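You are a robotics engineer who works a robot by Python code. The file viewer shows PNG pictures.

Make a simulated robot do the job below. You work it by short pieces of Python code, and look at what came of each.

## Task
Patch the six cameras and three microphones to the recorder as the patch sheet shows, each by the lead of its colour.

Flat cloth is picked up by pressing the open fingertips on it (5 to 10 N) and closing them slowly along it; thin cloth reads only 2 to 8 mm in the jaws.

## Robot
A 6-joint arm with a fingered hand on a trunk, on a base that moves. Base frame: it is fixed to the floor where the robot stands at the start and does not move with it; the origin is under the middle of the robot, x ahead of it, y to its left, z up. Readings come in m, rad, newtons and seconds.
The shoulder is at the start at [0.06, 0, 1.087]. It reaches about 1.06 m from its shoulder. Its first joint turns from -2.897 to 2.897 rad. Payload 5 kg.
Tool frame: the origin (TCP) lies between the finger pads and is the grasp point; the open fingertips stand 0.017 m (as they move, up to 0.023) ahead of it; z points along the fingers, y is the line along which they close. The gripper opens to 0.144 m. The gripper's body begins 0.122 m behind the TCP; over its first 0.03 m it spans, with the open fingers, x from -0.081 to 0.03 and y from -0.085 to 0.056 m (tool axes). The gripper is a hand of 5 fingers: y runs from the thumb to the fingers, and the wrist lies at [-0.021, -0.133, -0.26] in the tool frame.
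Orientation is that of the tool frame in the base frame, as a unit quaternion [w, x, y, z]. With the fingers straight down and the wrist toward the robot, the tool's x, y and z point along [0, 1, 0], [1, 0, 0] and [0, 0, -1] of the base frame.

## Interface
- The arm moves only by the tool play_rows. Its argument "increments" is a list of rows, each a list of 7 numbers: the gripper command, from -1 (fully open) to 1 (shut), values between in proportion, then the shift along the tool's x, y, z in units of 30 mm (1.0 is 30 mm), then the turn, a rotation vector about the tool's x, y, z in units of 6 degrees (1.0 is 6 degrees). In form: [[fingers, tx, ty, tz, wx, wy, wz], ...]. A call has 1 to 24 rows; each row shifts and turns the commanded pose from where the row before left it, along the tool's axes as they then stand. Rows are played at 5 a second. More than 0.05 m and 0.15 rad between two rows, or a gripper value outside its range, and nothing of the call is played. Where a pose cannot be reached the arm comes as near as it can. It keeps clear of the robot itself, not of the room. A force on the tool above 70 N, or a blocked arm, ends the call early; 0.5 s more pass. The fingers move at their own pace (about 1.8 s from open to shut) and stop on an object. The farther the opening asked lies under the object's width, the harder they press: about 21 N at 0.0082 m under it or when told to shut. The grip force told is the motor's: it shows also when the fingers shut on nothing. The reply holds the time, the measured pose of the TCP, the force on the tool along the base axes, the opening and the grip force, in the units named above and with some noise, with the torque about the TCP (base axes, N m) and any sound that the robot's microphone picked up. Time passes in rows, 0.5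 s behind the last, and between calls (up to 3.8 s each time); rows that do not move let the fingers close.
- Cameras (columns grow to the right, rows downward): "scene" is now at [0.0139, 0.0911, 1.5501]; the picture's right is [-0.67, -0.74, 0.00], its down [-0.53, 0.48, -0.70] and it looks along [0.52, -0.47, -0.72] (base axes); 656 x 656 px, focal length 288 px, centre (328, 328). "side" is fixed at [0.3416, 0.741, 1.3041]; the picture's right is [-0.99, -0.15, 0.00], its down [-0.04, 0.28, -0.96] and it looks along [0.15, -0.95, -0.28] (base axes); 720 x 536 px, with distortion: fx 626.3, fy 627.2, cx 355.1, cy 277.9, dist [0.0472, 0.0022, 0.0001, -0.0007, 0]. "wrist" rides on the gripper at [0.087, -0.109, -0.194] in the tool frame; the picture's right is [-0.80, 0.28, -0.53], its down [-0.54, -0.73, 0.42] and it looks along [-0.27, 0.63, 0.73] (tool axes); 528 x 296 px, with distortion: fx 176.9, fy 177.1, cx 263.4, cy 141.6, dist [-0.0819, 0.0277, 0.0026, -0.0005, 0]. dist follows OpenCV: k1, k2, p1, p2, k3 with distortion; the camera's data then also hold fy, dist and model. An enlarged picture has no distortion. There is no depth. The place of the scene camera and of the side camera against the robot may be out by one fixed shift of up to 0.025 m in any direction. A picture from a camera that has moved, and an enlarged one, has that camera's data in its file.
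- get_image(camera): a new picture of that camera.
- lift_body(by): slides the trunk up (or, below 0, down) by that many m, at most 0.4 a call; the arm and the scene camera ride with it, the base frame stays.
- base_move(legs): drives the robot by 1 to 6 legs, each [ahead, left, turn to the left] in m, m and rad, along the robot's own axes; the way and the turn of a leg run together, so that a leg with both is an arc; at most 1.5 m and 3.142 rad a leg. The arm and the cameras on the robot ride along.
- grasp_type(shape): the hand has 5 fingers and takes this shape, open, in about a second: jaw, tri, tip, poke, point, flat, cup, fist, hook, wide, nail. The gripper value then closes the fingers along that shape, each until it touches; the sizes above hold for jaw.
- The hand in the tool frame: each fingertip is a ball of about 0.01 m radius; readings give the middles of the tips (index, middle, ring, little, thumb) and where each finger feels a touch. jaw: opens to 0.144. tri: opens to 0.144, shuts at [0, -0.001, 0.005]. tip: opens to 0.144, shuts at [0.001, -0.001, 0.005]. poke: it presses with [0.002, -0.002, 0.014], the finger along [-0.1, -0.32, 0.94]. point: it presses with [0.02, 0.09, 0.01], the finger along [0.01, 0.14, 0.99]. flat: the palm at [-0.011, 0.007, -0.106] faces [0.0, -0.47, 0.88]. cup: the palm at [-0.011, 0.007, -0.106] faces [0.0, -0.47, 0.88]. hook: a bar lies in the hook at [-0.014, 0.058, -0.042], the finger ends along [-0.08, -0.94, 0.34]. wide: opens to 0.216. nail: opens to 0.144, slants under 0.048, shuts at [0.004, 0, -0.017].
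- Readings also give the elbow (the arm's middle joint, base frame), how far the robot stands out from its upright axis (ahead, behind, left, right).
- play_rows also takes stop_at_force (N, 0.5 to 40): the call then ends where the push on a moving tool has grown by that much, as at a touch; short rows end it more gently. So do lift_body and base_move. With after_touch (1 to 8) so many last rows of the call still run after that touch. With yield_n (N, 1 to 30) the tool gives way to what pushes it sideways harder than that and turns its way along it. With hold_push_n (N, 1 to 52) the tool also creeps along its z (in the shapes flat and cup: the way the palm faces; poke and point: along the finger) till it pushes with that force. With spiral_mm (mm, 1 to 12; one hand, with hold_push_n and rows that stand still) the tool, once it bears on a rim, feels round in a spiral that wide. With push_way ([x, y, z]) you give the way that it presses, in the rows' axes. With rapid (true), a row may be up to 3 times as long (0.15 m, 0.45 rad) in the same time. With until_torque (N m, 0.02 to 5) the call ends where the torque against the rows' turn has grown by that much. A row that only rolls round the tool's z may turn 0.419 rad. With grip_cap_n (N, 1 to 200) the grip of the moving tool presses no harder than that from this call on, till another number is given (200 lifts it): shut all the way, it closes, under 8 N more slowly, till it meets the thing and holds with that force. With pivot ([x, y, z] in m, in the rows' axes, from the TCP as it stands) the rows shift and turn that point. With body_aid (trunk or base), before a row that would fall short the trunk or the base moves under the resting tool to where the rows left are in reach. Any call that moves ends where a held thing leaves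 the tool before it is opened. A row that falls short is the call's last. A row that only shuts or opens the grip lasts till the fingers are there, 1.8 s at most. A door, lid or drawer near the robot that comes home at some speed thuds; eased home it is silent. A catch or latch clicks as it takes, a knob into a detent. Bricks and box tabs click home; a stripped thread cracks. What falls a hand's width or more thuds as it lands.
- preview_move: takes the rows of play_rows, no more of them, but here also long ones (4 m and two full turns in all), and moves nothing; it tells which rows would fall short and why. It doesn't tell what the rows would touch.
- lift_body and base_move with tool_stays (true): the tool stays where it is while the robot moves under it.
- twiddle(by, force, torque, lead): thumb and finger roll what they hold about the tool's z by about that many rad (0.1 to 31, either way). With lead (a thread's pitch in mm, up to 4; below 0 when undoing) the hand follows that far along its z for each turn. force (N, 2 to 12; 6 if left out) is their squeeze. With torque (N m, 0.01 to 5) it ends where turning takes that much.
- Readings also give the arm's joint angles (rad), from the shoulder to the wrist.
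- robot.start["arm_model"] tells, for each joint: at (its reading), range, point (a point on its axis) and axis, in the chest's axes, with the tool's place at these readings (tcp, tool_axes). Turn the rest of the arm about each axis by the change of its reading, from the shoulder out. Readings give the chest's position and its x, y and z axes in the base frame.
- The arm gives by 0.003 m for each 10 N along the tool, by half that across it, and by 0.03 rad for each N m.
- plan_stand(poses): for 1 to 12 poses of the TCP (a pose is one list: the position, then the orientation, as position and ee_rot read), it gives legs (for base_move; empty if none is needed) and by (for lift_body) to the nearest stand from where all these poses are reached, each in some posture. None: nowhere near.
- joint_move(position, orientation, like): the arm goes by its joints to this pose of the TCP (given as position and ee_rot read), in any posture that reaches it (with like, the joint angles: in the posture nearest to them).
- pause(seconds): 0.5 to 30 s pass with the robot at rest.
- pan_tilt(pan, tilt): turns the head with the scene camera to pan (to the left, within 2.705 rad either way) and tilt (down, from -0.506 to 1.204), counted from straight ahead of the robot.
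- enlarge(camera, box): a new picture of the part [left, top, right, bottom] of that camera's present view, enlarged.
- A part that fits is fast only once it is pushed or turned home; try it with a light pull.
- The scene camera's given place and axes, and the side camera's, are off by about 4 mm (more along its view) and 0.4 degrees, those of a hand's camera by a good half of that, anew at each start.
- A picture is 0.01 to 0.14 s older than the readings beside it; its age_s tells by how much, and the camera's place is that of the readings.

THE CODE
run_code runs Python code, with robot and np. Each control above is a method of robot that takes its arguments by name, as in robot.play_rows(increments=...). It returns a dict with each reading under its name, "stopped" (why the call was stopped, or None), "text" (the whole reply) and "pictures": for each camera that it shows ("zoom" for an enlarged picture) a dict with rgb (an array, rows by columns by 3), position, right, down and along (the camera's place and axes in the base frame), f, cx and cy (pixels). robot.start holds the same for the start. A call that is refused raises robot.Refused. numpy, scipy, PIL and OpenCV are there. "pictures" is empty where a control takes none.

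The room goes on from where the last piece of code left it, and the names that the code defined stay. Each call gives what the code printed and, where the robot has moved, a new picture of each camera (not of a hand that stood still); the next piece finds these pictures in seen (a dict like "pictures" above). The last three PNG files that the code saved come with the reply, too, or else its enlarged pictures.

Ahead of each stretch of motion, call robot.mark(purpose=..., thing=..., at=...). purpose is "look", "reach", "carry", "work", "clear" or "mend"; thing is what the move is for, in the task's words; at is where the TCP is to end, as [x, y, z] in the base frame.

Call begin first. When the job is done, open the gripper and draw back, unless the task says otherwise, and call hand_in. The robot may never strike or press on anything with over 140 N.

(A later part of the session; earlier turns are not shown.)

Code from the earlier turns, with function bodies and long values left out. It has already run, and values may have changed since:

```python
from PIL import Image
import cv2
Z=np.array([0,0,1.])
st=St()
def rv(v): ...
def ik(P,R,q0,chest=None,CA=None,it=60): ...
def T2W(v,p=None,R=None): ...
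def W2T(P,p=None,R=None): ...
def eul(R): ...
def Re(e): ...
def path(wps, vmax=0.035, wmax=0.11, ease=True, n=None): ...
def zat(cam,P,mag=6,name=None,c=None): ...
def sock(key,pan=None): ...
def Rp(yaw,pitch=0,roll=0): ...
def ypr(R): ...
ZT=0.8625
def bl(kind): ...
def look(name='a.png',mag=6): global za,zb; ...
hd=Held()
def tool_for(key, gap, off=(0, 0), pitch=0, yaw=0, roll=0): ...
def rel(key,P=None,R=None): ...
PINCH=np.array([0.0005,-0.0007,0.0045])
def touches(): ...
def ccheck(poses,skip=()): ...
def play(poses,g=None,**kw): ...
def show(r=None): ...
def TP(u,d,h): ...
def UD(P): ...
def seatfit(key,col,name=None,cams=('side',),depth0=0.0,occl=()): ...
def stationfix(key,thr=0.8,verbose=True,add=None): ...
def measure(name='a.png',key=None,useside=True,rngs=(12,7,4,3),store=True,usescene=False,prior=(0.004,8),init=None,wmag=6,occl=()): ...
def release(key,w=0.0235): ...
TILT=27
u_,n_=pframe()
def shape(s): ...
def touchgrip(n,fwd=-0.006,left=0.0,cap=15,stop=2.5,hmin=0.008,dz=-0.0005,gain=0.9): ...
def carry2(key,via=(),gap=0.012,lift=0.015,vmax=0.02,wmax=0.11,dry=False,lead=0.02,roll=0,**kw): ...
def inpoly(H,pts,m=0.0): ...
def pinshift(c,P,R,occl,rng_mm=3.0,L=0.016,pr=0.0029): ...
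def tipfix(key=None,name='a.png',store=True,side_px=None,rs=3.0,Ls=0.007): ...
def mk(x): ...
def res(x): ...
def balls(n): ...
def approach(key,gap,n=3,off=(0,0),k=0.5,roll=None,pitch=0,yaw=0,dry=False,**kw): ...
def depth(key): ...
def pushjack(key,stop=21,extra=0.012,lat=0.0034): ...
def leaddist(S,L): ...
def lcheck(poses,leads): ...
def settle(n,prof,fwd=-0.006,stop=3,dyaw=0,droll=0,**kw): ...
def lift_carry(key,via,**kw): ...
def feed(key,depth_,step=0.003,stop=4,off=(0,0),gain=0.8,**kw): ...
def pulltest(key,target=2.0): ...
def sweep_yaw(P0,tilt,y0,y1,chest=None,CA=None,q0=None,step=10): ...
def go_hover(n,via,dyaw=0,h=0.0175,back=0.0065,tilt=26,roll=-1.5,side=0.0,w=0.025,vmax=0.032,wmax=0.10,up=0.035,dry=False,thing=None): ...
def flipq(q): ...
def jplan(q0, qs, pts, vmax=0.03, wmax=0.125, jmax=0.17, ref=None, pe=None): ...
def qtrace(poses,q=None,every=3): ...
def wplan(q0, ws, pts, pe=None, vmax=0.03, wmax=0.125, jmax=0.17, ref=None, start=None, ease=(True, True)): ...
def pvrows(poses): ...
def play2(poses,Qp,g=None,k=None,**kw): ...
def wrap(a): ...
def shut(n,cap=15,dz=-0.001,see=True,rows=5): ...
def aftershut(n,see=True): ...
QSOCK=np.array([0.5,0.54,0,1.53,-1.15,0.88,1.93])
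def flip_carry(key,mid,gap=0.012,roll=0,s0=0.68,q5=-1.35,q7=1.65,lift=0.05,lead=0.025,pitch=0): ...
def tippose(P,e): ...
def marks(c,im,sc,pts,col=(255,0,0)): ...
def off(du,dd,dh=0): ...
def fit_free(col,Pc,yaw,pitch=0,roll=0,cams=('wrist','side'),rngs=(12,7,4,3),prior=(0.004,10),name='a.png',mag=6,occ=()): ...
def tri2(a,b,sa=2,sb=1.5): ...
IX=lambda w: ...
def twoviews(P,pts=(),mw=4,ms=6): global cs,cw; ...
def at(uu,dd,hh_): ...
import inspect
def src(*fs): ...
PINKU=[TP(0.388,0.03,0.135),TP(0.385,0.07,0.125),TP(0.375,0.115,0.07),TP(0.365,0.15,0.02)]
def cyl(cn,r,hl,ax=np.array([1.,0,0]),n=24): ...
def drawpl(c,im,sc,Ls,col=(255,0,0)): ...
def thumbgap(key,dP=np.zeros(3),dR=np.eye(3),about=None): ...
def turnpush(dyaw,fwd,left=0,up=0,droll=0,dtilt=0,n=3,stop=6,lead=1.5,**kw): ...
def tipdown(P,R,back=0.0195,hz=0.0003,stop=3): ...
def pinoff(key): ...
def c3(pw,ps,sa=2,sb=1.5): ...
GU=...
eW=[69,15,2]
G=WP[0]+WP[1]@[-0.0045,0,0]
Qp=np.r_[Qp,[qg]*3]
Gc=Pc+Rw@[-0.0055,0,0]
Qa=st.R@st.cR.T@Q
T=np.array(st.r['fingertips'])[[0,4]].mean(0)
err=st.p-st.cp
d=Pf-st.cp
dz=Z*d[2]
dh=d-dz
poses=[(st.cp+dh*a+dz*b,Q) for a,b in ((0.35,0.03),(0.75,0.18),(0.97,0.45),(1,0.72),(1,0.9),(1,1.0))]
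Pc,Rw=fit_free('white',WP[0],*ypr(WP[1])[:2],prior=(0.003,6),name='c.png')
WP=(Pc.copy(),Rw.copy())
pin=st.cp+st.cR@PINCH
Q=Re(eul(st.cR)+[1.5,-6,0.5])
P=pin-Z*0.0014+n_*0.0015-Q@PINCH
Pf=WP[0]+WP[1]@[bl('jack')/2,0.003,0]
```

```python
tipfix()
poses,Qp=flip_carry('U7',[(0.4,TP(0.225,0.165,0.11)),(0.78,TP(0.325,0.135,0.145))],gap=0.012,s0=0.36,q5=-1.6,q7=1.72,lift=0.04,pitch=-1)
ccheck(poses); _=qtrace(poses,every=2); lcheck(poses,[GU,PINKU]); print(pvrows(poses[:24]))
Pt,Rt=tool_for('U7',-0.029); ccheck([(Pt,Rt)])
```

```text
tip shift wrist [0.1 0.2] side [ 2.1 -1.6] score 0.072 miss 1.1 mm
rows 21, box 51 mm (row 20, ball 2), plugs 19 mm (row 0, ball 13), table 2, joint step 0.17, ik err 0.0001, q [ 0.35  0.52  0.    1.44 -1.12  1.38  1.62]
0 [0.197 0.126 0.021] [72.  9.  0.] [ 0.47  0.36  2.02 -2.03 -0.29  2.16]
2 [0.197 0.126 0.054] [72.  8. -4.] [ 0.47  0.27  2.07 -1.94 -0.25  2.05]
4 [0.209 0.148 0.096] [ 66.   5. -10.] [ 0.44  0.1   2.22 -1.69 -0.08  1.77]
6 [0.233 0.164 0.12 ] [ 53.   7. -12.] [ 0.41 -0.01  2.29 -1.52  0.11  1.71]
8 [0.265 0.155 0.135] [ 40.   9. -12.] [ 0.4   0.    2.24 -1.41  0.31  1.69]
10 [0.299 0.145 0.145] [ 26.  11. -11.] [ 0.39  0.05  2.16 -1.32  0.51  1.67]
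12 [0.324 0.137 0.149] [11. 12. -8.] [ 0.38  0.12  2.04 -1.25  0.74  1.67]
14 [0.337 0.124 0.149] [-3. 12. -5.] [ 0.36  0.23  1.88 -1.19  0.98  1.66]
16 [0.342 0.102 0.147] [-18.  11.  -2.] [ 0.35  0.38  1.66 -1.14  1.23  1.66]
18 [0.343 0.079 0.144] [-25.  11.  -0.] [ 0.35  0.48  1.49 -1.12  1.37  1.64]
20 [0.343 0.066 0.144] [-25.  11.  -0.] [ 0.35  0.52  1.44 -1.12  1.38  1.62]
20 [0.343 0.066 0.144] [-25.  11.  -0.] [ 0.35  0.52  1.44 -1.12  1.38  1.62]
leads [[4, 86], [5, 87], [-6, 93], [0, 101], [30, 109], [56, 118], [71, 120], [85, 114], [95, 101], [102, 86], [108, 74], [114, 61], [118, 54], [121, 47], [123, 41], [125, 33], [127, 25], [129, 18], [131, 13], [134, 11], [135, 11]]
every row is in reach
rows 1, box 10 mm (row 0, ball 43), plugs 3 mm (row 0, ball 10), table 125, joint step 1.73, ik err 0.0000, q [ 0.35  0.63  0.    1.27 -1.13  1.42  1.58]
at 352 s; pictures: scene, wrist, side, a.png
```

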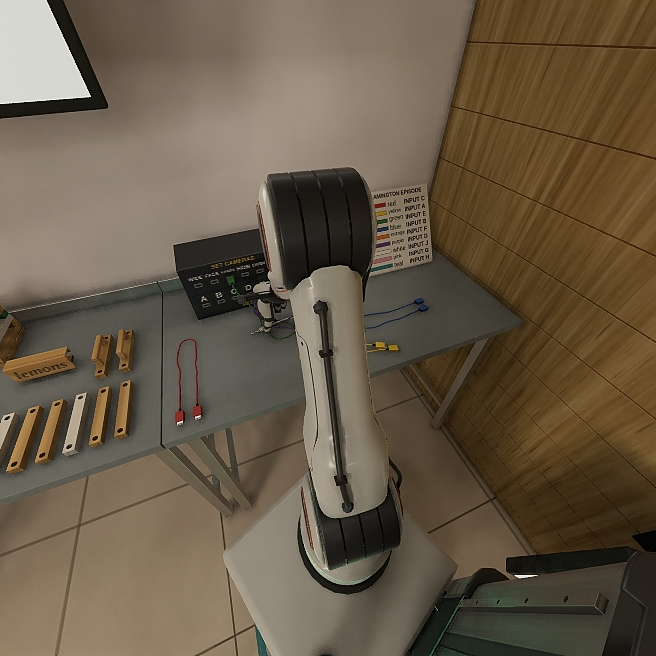

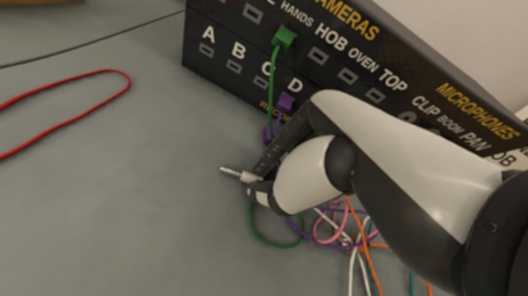

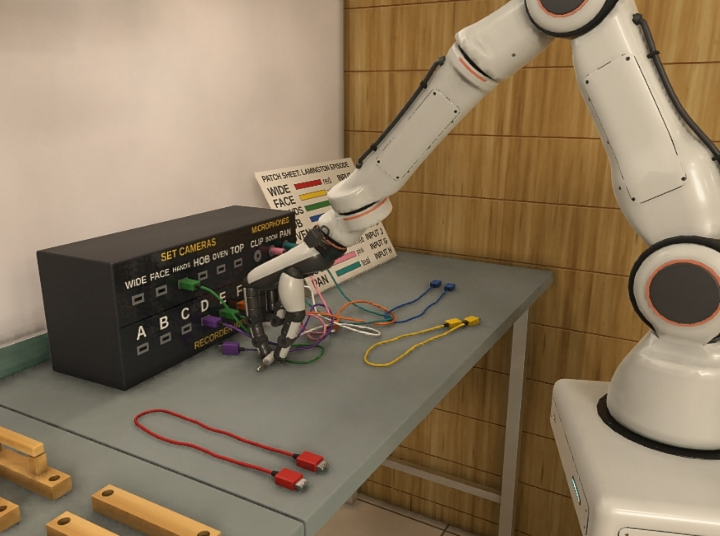

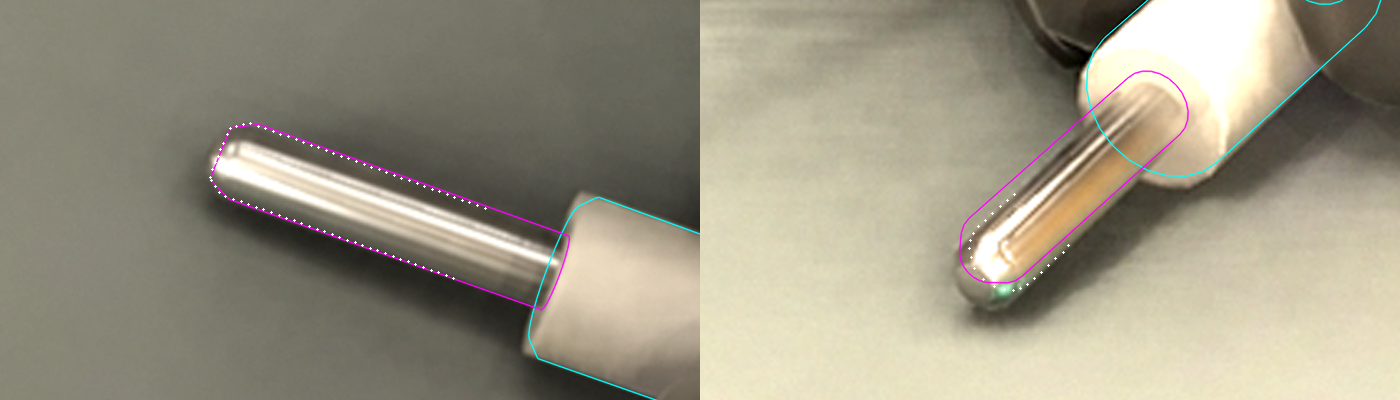

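```python
P,R=hd.last[:2]; hd.p=W2T(P); hd.R=st.R.T@R
def flip_carry(key,mid,gap=0.012,roll=0,s0=0.68,q5=-1.35,q7=1.65,lift=0.05,lead=0.025,pitch=0,out=np.zeros(3),yaw=0):
    Pt,Rt=tool_for(key,gap,roll=roll,pitch=pitch,yaw=yaw); P1=Pt-n_*lead; qg,err=ik(P1,Rt,QSOCK); p0=st.cp.copy()
    pre=[(p0+Z*0.004,st.cR),(p0+Z*0.011+out*0.15,st.cR)]; q0,_=ik(pre[-1][0],st.cR,st.q); pin0=pre[-1][0]+st.cR@PINCH
    poses,Qp=wplan(q0,[(s0,(q5,0.0,q7)),(1.0,qg[4:7])],[(0.15,pin0+Z*lift+out*0.85)]+list(mid)+[(1.0,P1+Rt@PINCH)],pe=(P1,Rt),start=pre[-1],ease=(False,False))
    poses=pre+poses+[(P1+n_*lead*s,Rt) for s in (0.5,0.85,1.0)]; Qp=np.r_[[q0,q0],Qp,[qg]*3]
    return poses,Qp
poses,Qp=flip_carry('U7',[(0.4,TP(0.225,0.17,0.11)),(0.78,TP(0.322,0.135,0.145))],gap=0.014,s0=0.36,q5=-1.6,q7=1.72,lift=0.035,pitch=-1,out=-n_*0.024)
m=ccheck(poses); lcheck(poses,[GU,PINKU]); t=pvrows(poses[:24]); print(t)
if m[0]>0.02 and 'every row' in t:
    robot.mark(purpose='carry',thing='white lead to CLIP',at=list(poses[-1][0]))
    r=play2(poses,Qp,1)
    measure(key='U7',useside=False); touches(); tipfix('U7',name='b.png',store=False)
```

```text
rows 21, box 54 mm (row 20, ball 43), plugs 19 mm (row 0, ball 13), table 2, joint step 0.16, ik err 0.0001, q [ 0.35  0.48  0.    1.51 -1.12  1.3   1.68]
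leads [[4, 86], [2, 87], [-9, 95], [15, 105], [40, 115], [59, 122], [71, 121], [85, 115], [95, 105], [100, 90], [107, 77], [112, 66], [117, 57], [120, 50], [122, 42], [124, 35], [126, 27], [128, 19], [131, 13], [133, 11], [134, 11]]
every row is in reach
after row 21 q [ 0.35  0.47  1.52 -1.12  1.29  1.68] off plan 0.10 None
t 356.9 p [ 0.6356 -0.3577  1.0039] eul [-22.4  13.3  -0.2] | off cmd (in,right,up) 2.0 -0.3 -0.1 | F back 0.4 right 0.4 up -0.5 | open 0.0038 grip 11.9
  tips [0.003, 0.0113, 0.006] [-0.0005, -0.0164, 0.0051] touch [[0.001, 0.0054, 0.0081], None, None, None, [-0.0001, -0.0084, 0.0073]] q [ 0.351  0.473  1.515 -1.119  1.286  1.676]
station fix [0. 0. 0. 0. 0. 0.] [] []
plug in tool [12.4  6.8 35.1] ypr in grip [ 5.2  7.  -0.9] pts [35] err mm 0.1 wrist shift [0.1 0.2 0.4]
tip vs U7: right 9.5 up -25.5 gap 18.2 mm | yaw 1.8 pitch -6.7 roll 0.1
 finger 0 in plug frame: touch [-19.8   3.1  21.5] ball [-19.2  -2.9  24.1]
 finger 4 in plug frame: touch [-19.8  17.   21.9] ball [-20.2  25.   23.9]
tip shift wrist [-0.3  1. ] side [-0.6  2.9] score 0.031 miss 1.0 mm
tip vs U7: right 9.7 up -28.2 gap 18.3 mm | yaw 1.6 pitch -9.5 roll 0.1
at 357 s; pictures: scene, wrist, side, a.png, b.png
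```

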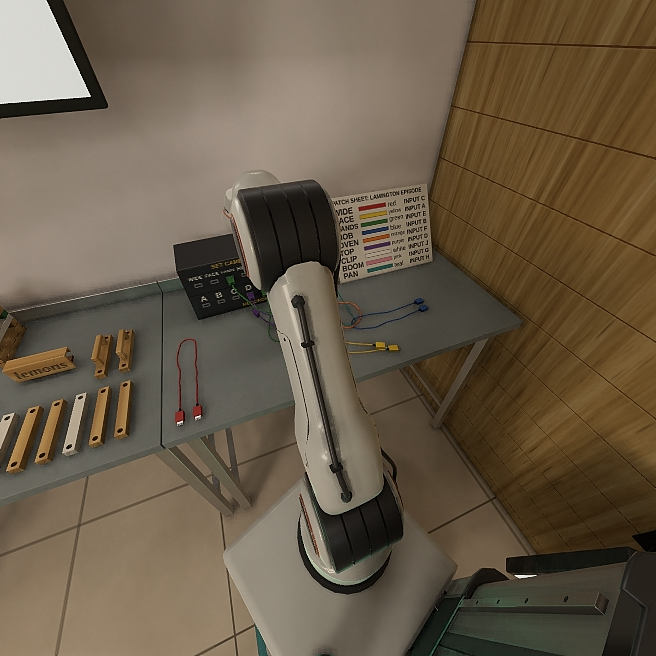

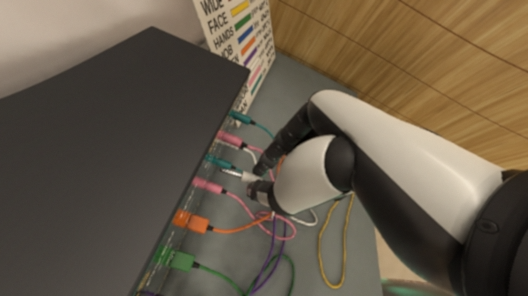

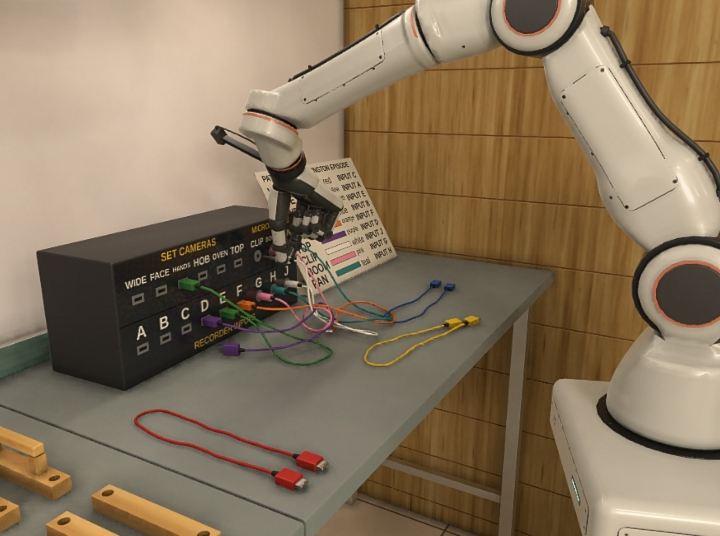

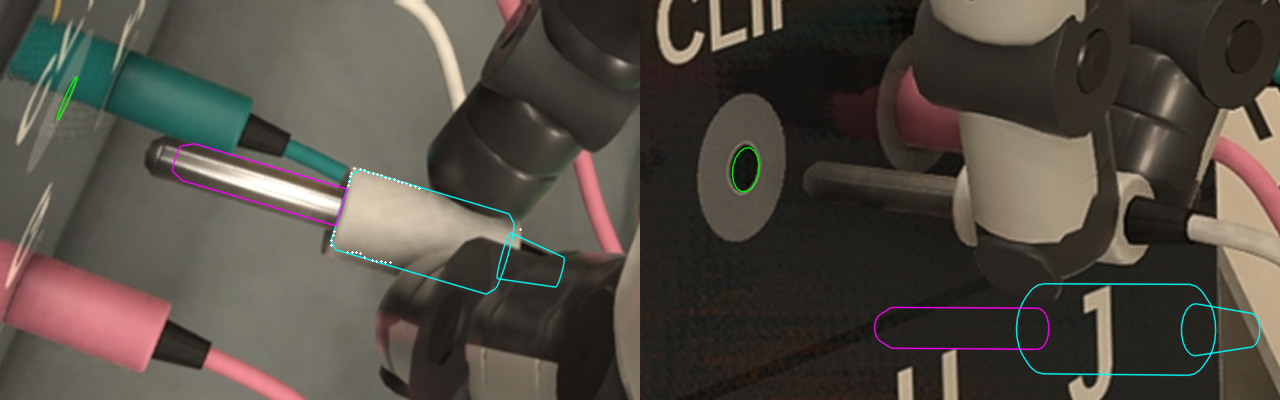

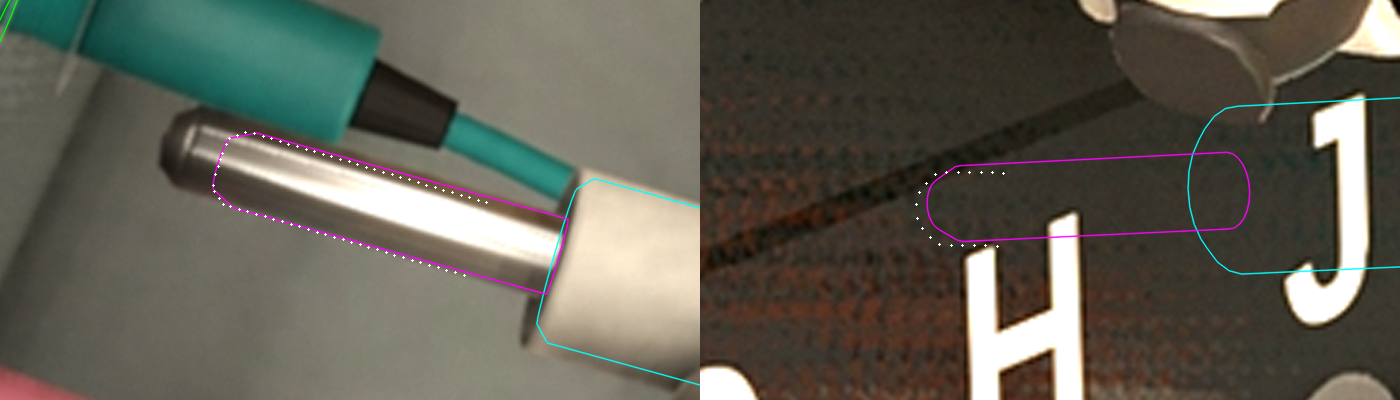

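```python
hd.p=np.array([22.7,-4.6,14.4])/1000; hd.R=Re([0,TILT,0]).T@Rp(4.6,12.6,-0.7)
rel('U7')
measure(key='U7',useside=True,rngs=(6,4,3),prior=(0.001,3)); touches(); tipfix('U7',name='b.png',store=False,Ls=0.014,rs=2.5)
```

```text
tip vs U7: right -1.3 up -0.2 gap 12.1 mm | yaw 1.0 pitch -1.1 roll 0.2
station fix [0. 0. 0. 0. 0. 0.] [] []
plug in tool [20.  -3.9 14.5] ypr in grip [ 5.6 11.4 -0.9] pts [26, 15] err mm 0.06 wrist shift [ 0.3 -0.4  0.5]
tip vs U7: right -1.3 up -1.5 gap 14.8 mm | yaw 2.0 pitch -2.3 roll 0.2
 finger 0 in plug frame: touch [-20.8  -7.4   1.1] ball [-20.  -13.4   3.7]
 finger 4 in plug frame: touch [-20.7   6.5   1.5] ball [-21.   14.5   3.5]
tip shift wrist [-0.2  0.4] side [-0.9 -1.4] score 0.059 miss 0.1 mm
tip vs U7: right -2.6 up 0.3 gap 14.8 mm | yaw 3.4 pitch -0.4 roll 0.3
at 357 s; pictures: a.png, b.png
```

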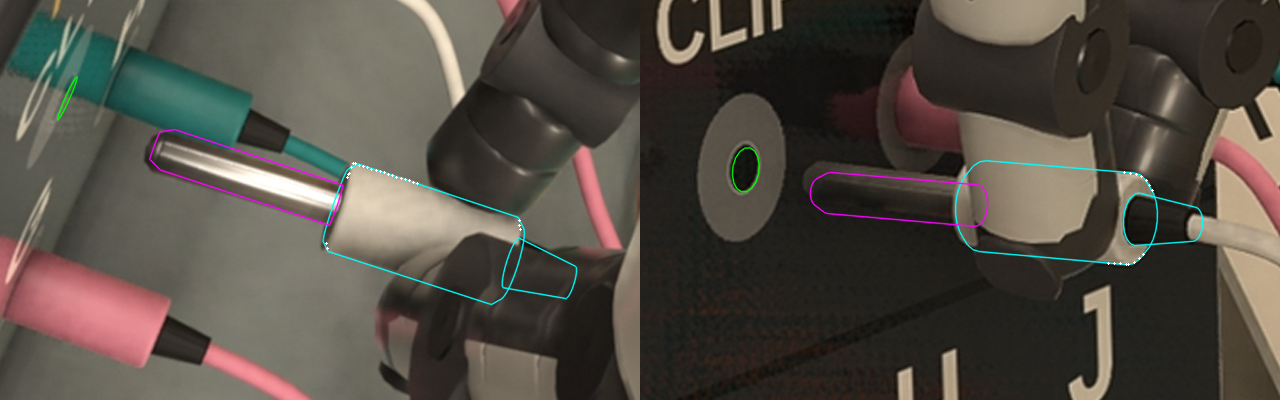

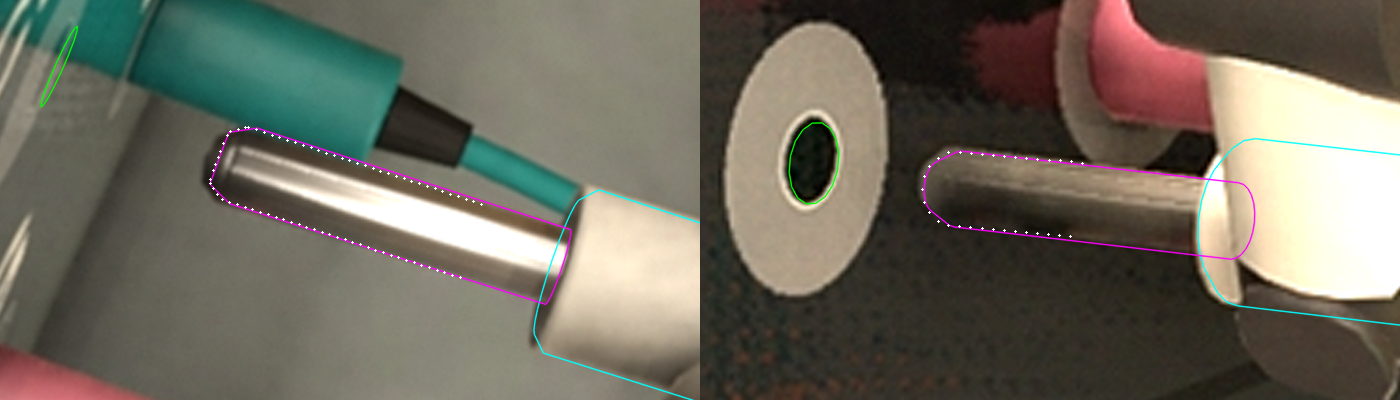

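```python
s_=inspect.getsource(stationfix).replace("if kk in SEAT and kk!=key and kk[0]==key[0]:","if kk in SEAT and kk!=key and (kk[0]==key[0] or key[0]=='U'):")
exec(s_)
measure(key='U7',useside=True,rngs=(5,4,3),prior=(0.001,3)); tipfix('U7',name='b.png',store=True,Ls=0.014,rs=2.5)
approach('U7',0.004,pitch=0.5,roll=0)
measure(key='U7',useside=True,rngs=(5,4,3),prior=(0.001,2)); touches(); tipfix('U7',name='b.png',store=True,Ls=0.012,rs=2.0)
```

```text
station fix [-0.5 -0.9 -1.2  0.2  0.2 -3.2] [] [('L5', 74), ('L6', 65), ('L7', 52), ('L8', 47)]
plug in tool [19.1 -4.2 13.9] ypr in grip [ 2.6 11.  -0.3] pts [30, 15] err mm 0.07 wrist shift [ 0.1 -0.  -0. ]
tip vs U7: right -0.1 up -1.3 gap 15.8 mm | yaw -0.9 pitch -2.7 roll 0.1
tip shift wrist [ 0.2 -0.8] side [ 0.6 -0.8] score 0.056 miss 0.4 mm
tip vs U7: right 0.5 up -0.8 gap 15.7 mm | yaw -1.5 pitch -2.2 roll 0.1
seated: [-20.9  15.9  -0.2] rows 1, box 5 mm (row 0, ball 43), plugs 2 mm (row 0, ball 10), table 124, joint step 0.13, ik err 0.0000, q [ 0.35  0.57  0.    1.38 -1.11  1.25  1.67]
t 357.9 p [ 0.6467 -0.3633  1.0024] eul [-21.3  15.9  -0.2] | off cmd (in,right,up) 2.0 0.7 0.0 | F back -0.4 right 0.7 up -0.3 | open 0.0038 grip 12.4
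  tips [0.003, 0.0113, 0.006] [-0.0005, -0.0164, 0.0051] touch [[0.0013, 0.0044, 0.0075], None, None, None, [-0.0003, -0.0081, 0.0072]] q [ 0.358  0.469  1.534 -1.119  1.21   1.726]
station fix [-0.9  0.6 -0.2  4.   1.  -1.3] [] [('L5', 73), ('L6', 64), ('L7', 51), ('L8', 38)]
plug in tool [18.4 -4.1 14.5] ypr in grip [ 3.1 10.5 -0.4] pts [30, 15] err mm 0.08 wrist shift [ 0.2  0.1 -0. ]
tip vs U7: right 0.4 up -1.5 gap 3.5 mm | yaw 0.7 pitch -0.6 roll 0.0
 finger 0 in plug frame: touch [-18.8  -7.5   1.9] ball [-18.  -14.4   3.8]
 finger 4 in plug frame: touch [-19.8   5.1   1.7] ball [-20.1  13.4   3.6]
tip shift wrist [ 0.1 -0.9] side [-1.8 -1.5] score 0.048 miss 1.7 mm
tip vs U7: right 0.3 up 0.6 gap 3.5 mm | yaw 0.8 pitch 1.6 roll 0.0
at 358 s; pictures: scene, wrist, side, a.png, b.png
```

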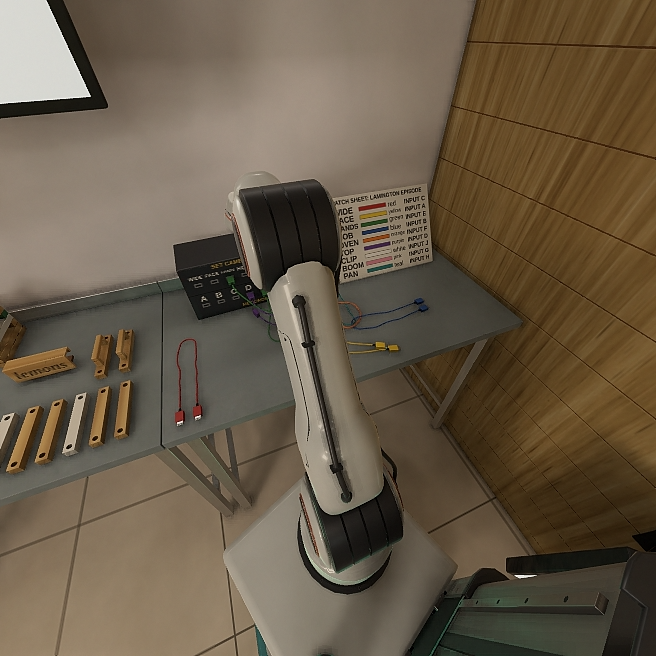

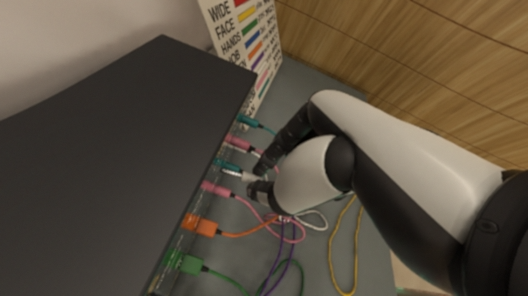

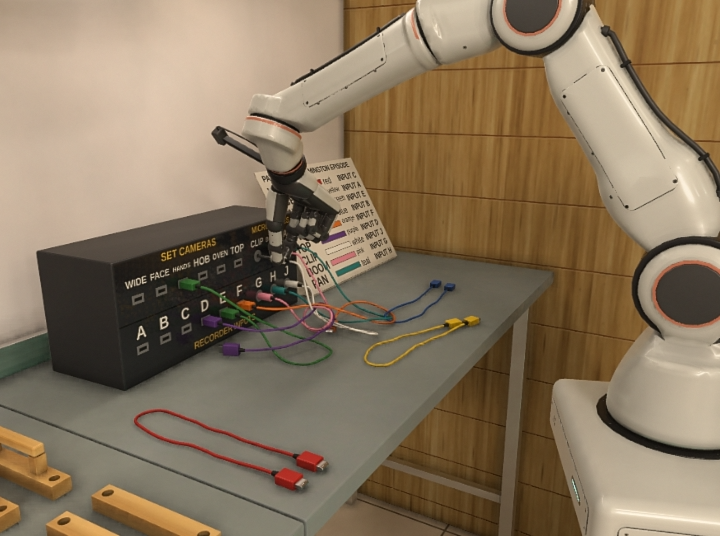

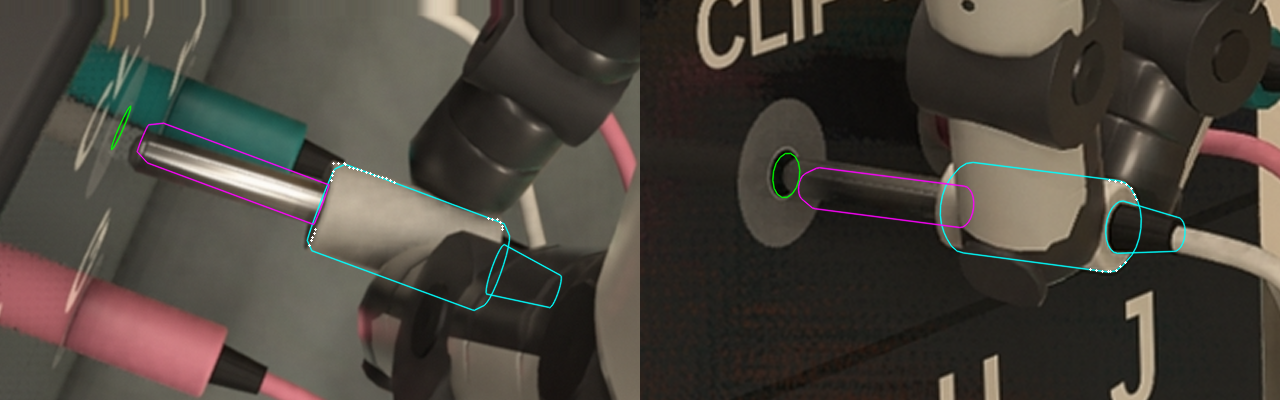

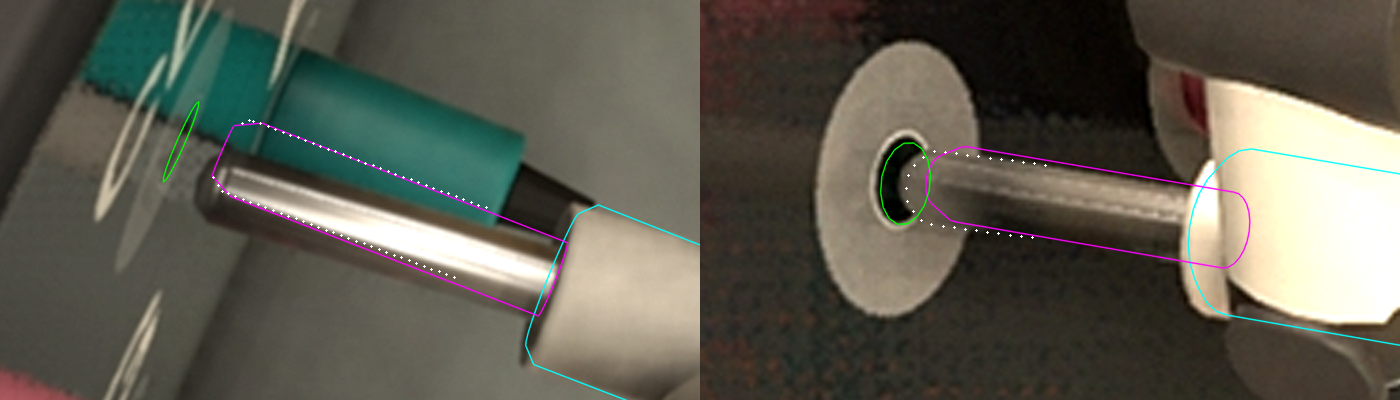

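```python
P,R,cw,cs=hd.last
def reaim(P,R,dtip,back=0.026):
    rear=P+R@[-back,0,0]; tip=P+R@[0.029,0,0]+dtip; a=(tip-rear)/np.linalg.norm(tip-rear); R2=rv(np.cross(R[:,0],a))@R; return tip-a*0.029,R2
P2x,R2x=reaim(P,R,-u_*0.0022+n_*0.0010+Z*0.0012); hd.last=(P2x,R2x,cw,cs)
tipfix('U7',name='b.png',store=True,Ls=0.014,rs=1.5)
```

```text
tip shift wrist [-0.3  0. ] side [-0.2 -0.9] score 0.058 miss 0.3 mm
tip vs U7: right -2.4 up 0.7 gap 2.3 mm | yaw 3.6 pitch 1.7 roll 0.0
at 358 s; pictures: b.png
```

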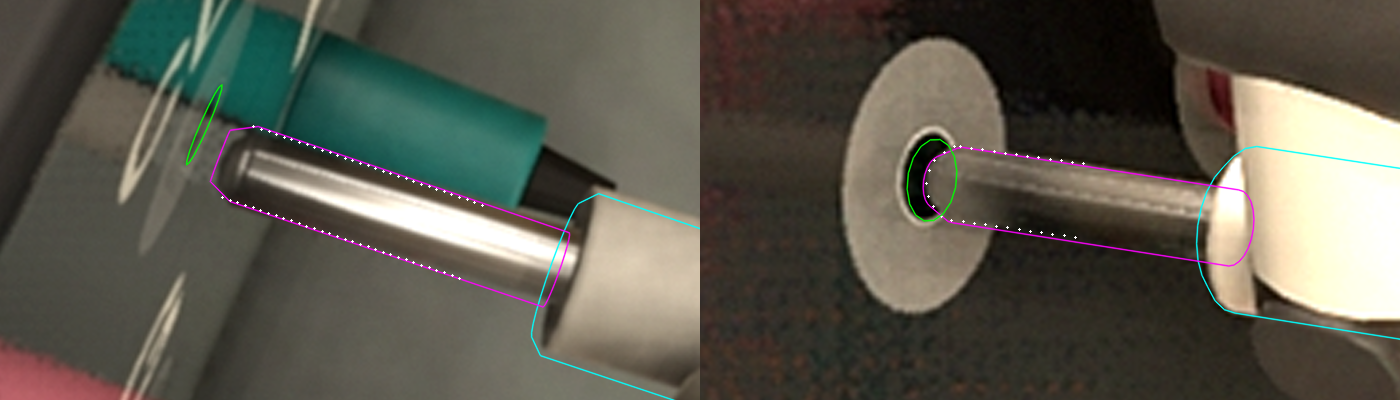

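```python
robot.mark(purpose='work',thing='white plug into CLIP',at=list(tool_for('U7',-0.029)[0]))
approach('U7',0.0018,n=2,pitch=1.2,yaw=0.8,roll=0,k=1.0,off=(-0.0002,0.0002))
r=feed('U7',0.010,stop=4,gain=0.6,off=(-0.0002,0.0002)); show(); print('depth',depth('U7'))
measure(key='U7',useside=True,rngs=(5,4,3),prior=(0.001,2),store=False); touches()
```

```text
seated: [-24.   15.5  -0.2] rows 1, box 5 mm (row 0, ball 43), plugs 2 mm (row 0, ball 10), table 124, joint step 0.19, ik err 0.0000, q [ 0.35  0.6   0.    1.34 -1.13  1.33  1.68]
t 359.2 p [ 0.6474 -0.3626  1.0017] eul [-23.7  15.4  -0.1] | off cmd (in,right,up) 2.0 0.1 -0.7 | F back 1.4 right 0.3 up 0.4 | open 0.0041 grip 11.9
  tips [0.003, 0.0113, 0.006] [-0.0005, -0.0164, 0.0051] touch [[0.0004, 0.0049, 0.0083], None, None, None, [0.0, -0.0086, 0.0066]] q [ 0.351  0.492  1.499 -1.124  1.269  1.726]
t 360.8 p [ 0.6577 -0.3657  1.0035] eul [-23.8  15.3   0. ] | off cmd (in,right,up) 1.0 -0.9 0.7 | F back 1.5 right -0.2 up -0.6 | open 0.0038 grip 11.5
  tips [0.003, 0.0113, 0.006] [-0.0005, -0.0164, 0.0051] touch [[0.0007, 0.0048, 0.0081], None, None, None, [0.0008, -0.0076, 0.0071]] q [ 0.351  0.525  1.445 -1.122  1.286  1.703]
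depth 0.008967556194094123
station fix [-0.1  1.3 -1.   0.5  0.5 -2.4] [] [('L5', 74), ('L6', 64), ('L7', 51), ('L8', 36)]
plug in tool [19.2 -3.2 14.4] ypr in grip [ 3.  12.9 -0.3] pts [28, 16] err mm 0.07 wrist shift [ 0.2  0.1 -0.1]
tip vs U7: right 2.2 up 0.5 gap -8.3 mm | yaw -1.9 pitch 1.2 roll 0.3
 finger 0 in plug frame: touch [-20.9  -8.2   0.9] ball [-19.9 -14.8   3.5]
 finger 4 in plug frame: touch [-19.8   4.2   1.8] ball [-20.6  13.1   3.4]
at 361 s; pictures: scene, wrist, side, a.png
```

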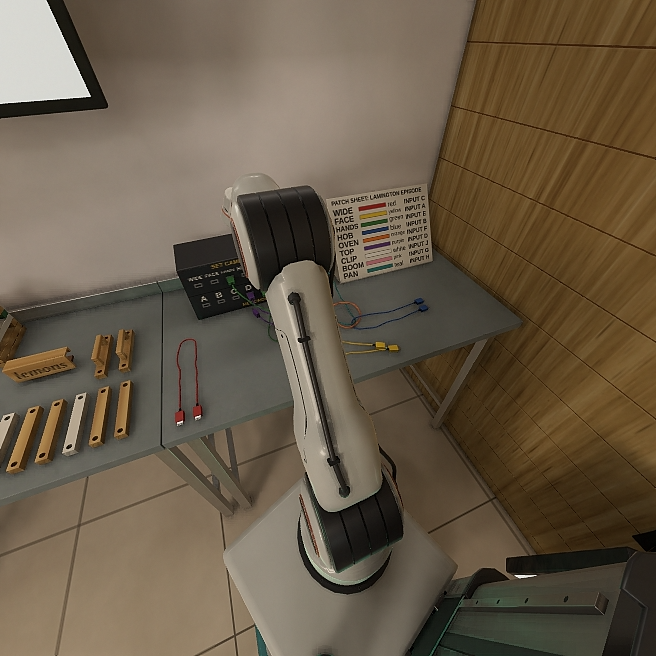

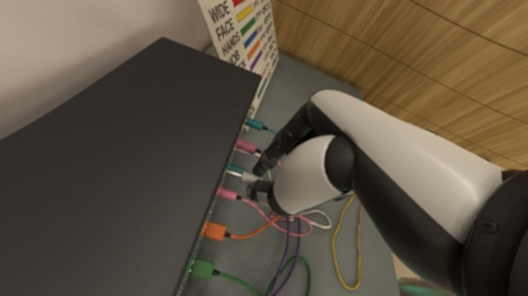

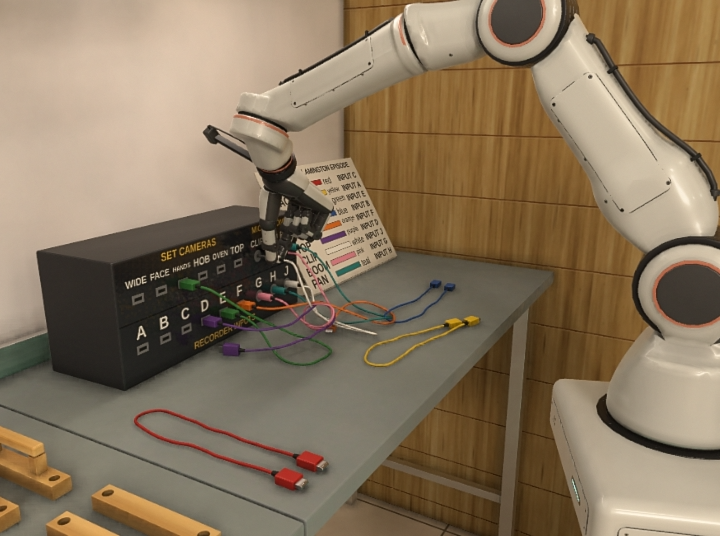

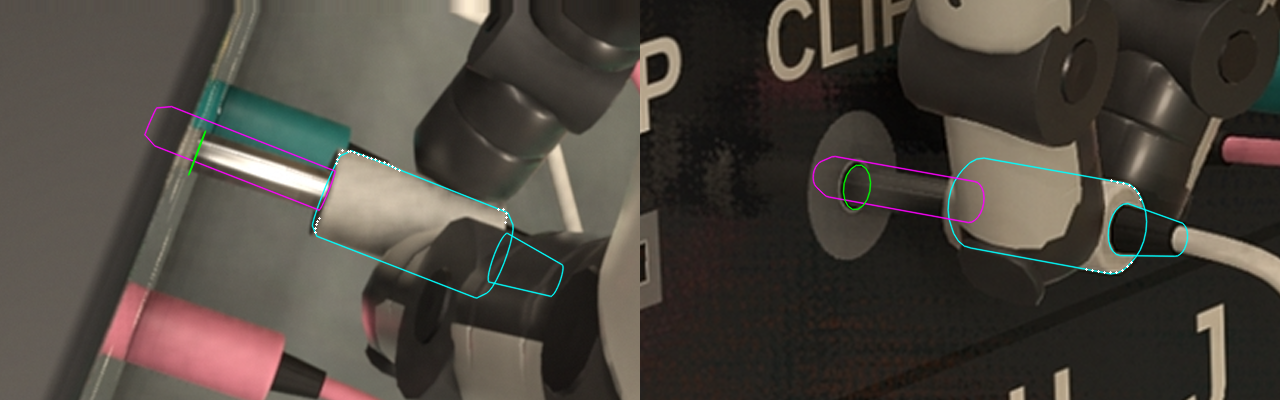

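```python
r=pushjack('U7',stop=21,extra=0.011,lat=0.003); look(); touches()
```

```text
HEARD snap
t 363.1 p [ 0.6847 -0.3726  1.0057] eul [-24.   15.2  -0.1] | off cmd (in,right,up) -2.2 -0.1 2.9 | F back 11.4 right 2.3 up 4.8 | open 0.0022 grip 21.0
  tips [0.002, 0.0115, 0.0053] [-0.0067, -0.0135, 0.0039] touch [[0.0013, 0.0054, 0.008], None, None, None, [-0.006, -0.0061, 0.0066]] q [ 0.344  0.613  1.306 -1.126  1.347  1.648]
depth by hand 36.7
 finger 0 in plug frame: touch [-20.4  -8.8   1.2] ball [-21.  -14.9   4. ]
 finger 4 in plug frame: touch [-26.6   3.4   0.6] ball [-27.2  10.9   3. ]
at 363 s; pictures: scene, wrist, side, a.png
```

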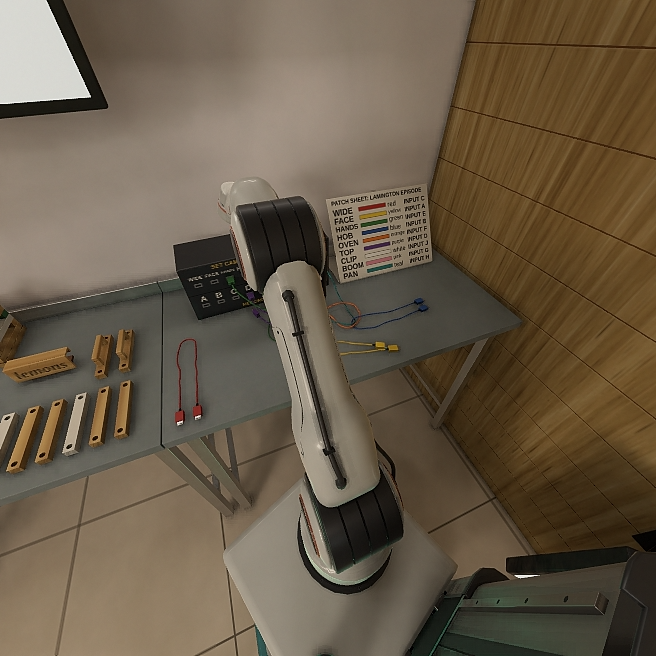

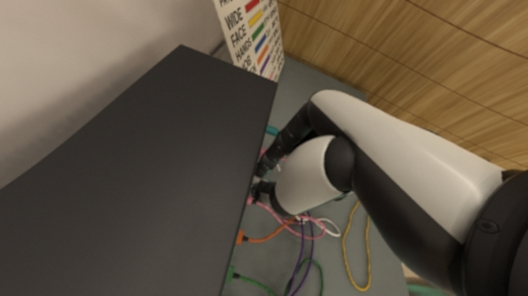

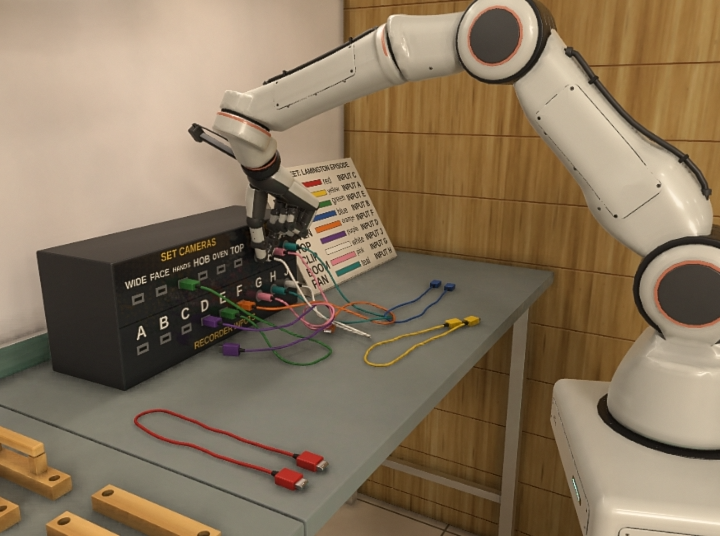

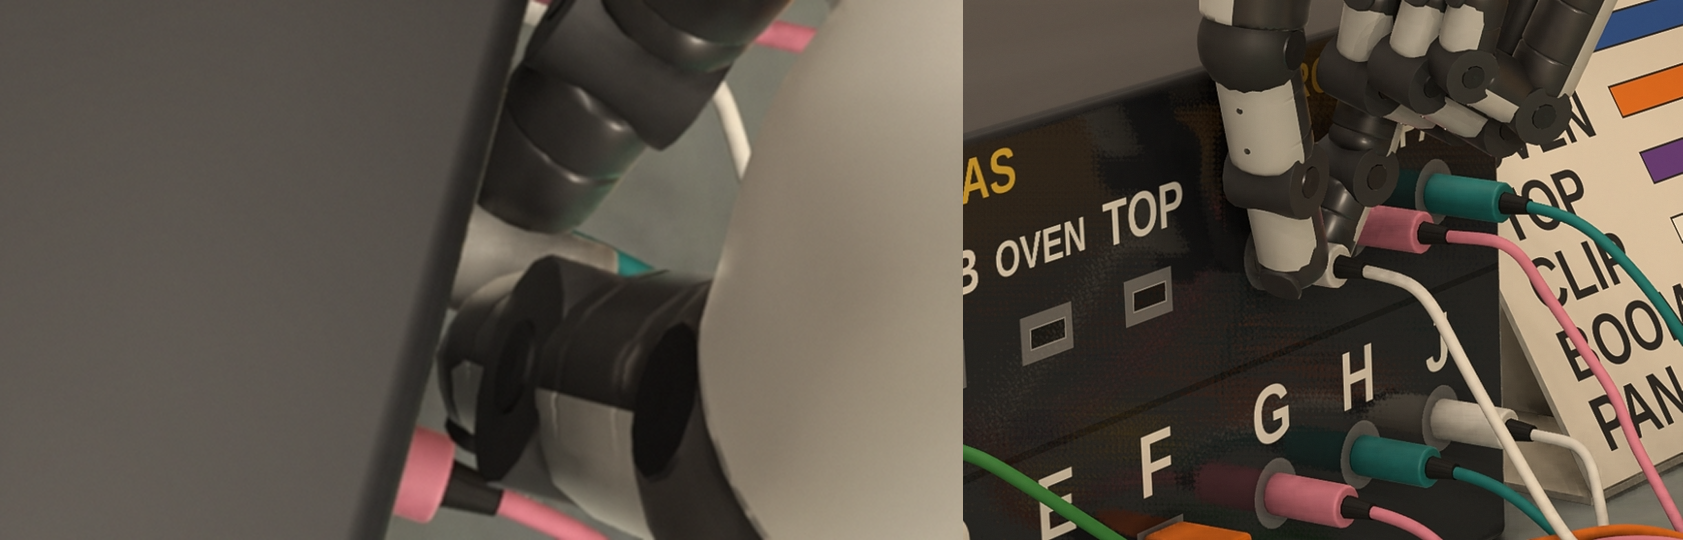

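```python
r=pulltest('U7',1.5)
```

```text
t 364.1 p [ 0.6831 -0.3729  1.0055] eul [-23.7  15.7  -0.2] | off cmd (in,right,up) 3.1 0.8 1.6 | F back -1.1 right 4.2 up 2.2 | open 0.0026 grip 21.0
  tips [0.002, 0.0115, 0.0053] [-0.0046, -0.0136, 0.0039] touch [[0.0005, 0.0057, 0.0076], None, None, None, [-0.0058, -0.0062, 0.0071]] q [ 0.344  0.599  1.328 -1.127  1.332  1.665]
at 364 s; pictures: scene, wrist, side
```

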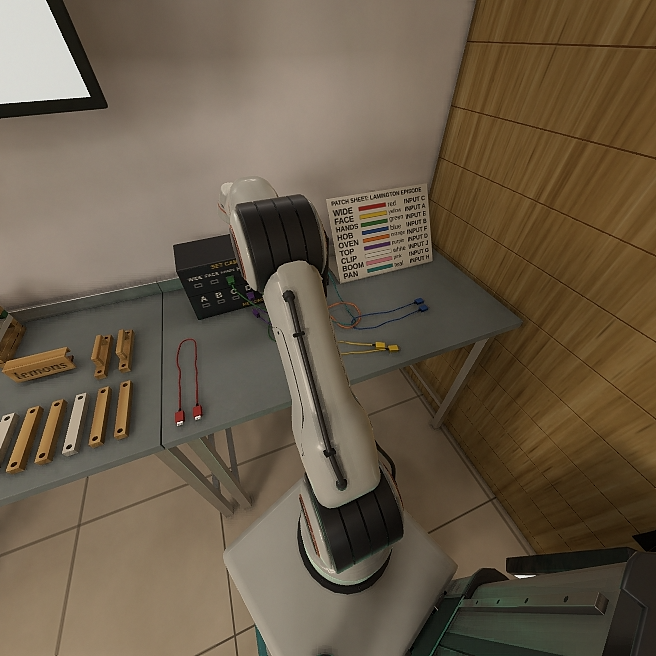

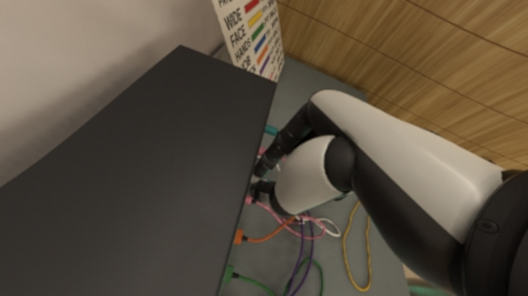

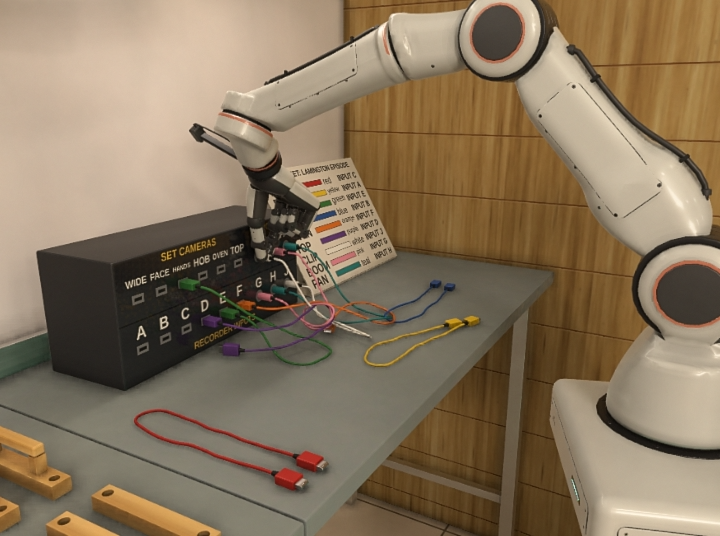

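```python
release('U7',0.018); show()
e0=eul(st.cR); poses=path([(st.cp+Z*0.016-n_*0.004,e0),(TP(0.325,0.085,0.175),[-20,17,0]),(TP(0.30,0.16,0.16),[-19,20,0])],vmax=0.028); ccheck(poses,skip=('U7',)); r=play(poses); show()
a=seatfit('U7','white',cams=('side',)); z=zat('side',sock('U8')-n_*0.02,6); Image.fromarray(cv2.resize(z['rgb'],None,fx=1.5,fy=1.5,interpolation=cv2.INTER_CUBIC)).save('c.png')
twoviews(TP(0.25,0.12,0.02),mw=2.6,ms=3.6)
```

```text
t 366.4 p [ 0.6833 -0.373   1.0057] eul [-23.7  15.6  -0.3] | off cmd (in,right,up) 3.3 0.8 1.8 | F back 0.2 right 0.6 up 0.4 | open 0.0198 grip 0.0
  tips [0.0006, 0.0192, 0.007] [-0.0006, -0.0205, 0.0035] touch None q [ 0.344  0.6    1.325 -1.127  1.333  1.662]
rows 8, box 6 mm (row 0, ball 43), plugs 12 mm (row 0, ball 44), table 136, joint step 0.14, ik err 0.0001, q [ 0.27  0.13  0.    1.98 -1.17  1.1   1.94]
t 368.6 p [ 0.5595 -0.2862  1.019 ] eul [-17.9  20.   -0.2] | off cmd (in,right,up) -1.9 -0.5 -0.7 | F back -0.5 right 0.5 up 0.3 | open 0.02 grip 0.1
  tips [0.0012, 0.0192, 0.0064] [-0.0006, -0.0205, 0.0035] touch None q [ 0.279  0.122  1.988 -1.169  1.084  1.943]
U7 white gap to panel -1.2 mm, right 0.0 up 0.0, yaw 0.1 pitch 0.8 roll -0.0 [74]
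at 369 s; pictures: scene, wrist, side, c.png, a.png, b.png
```

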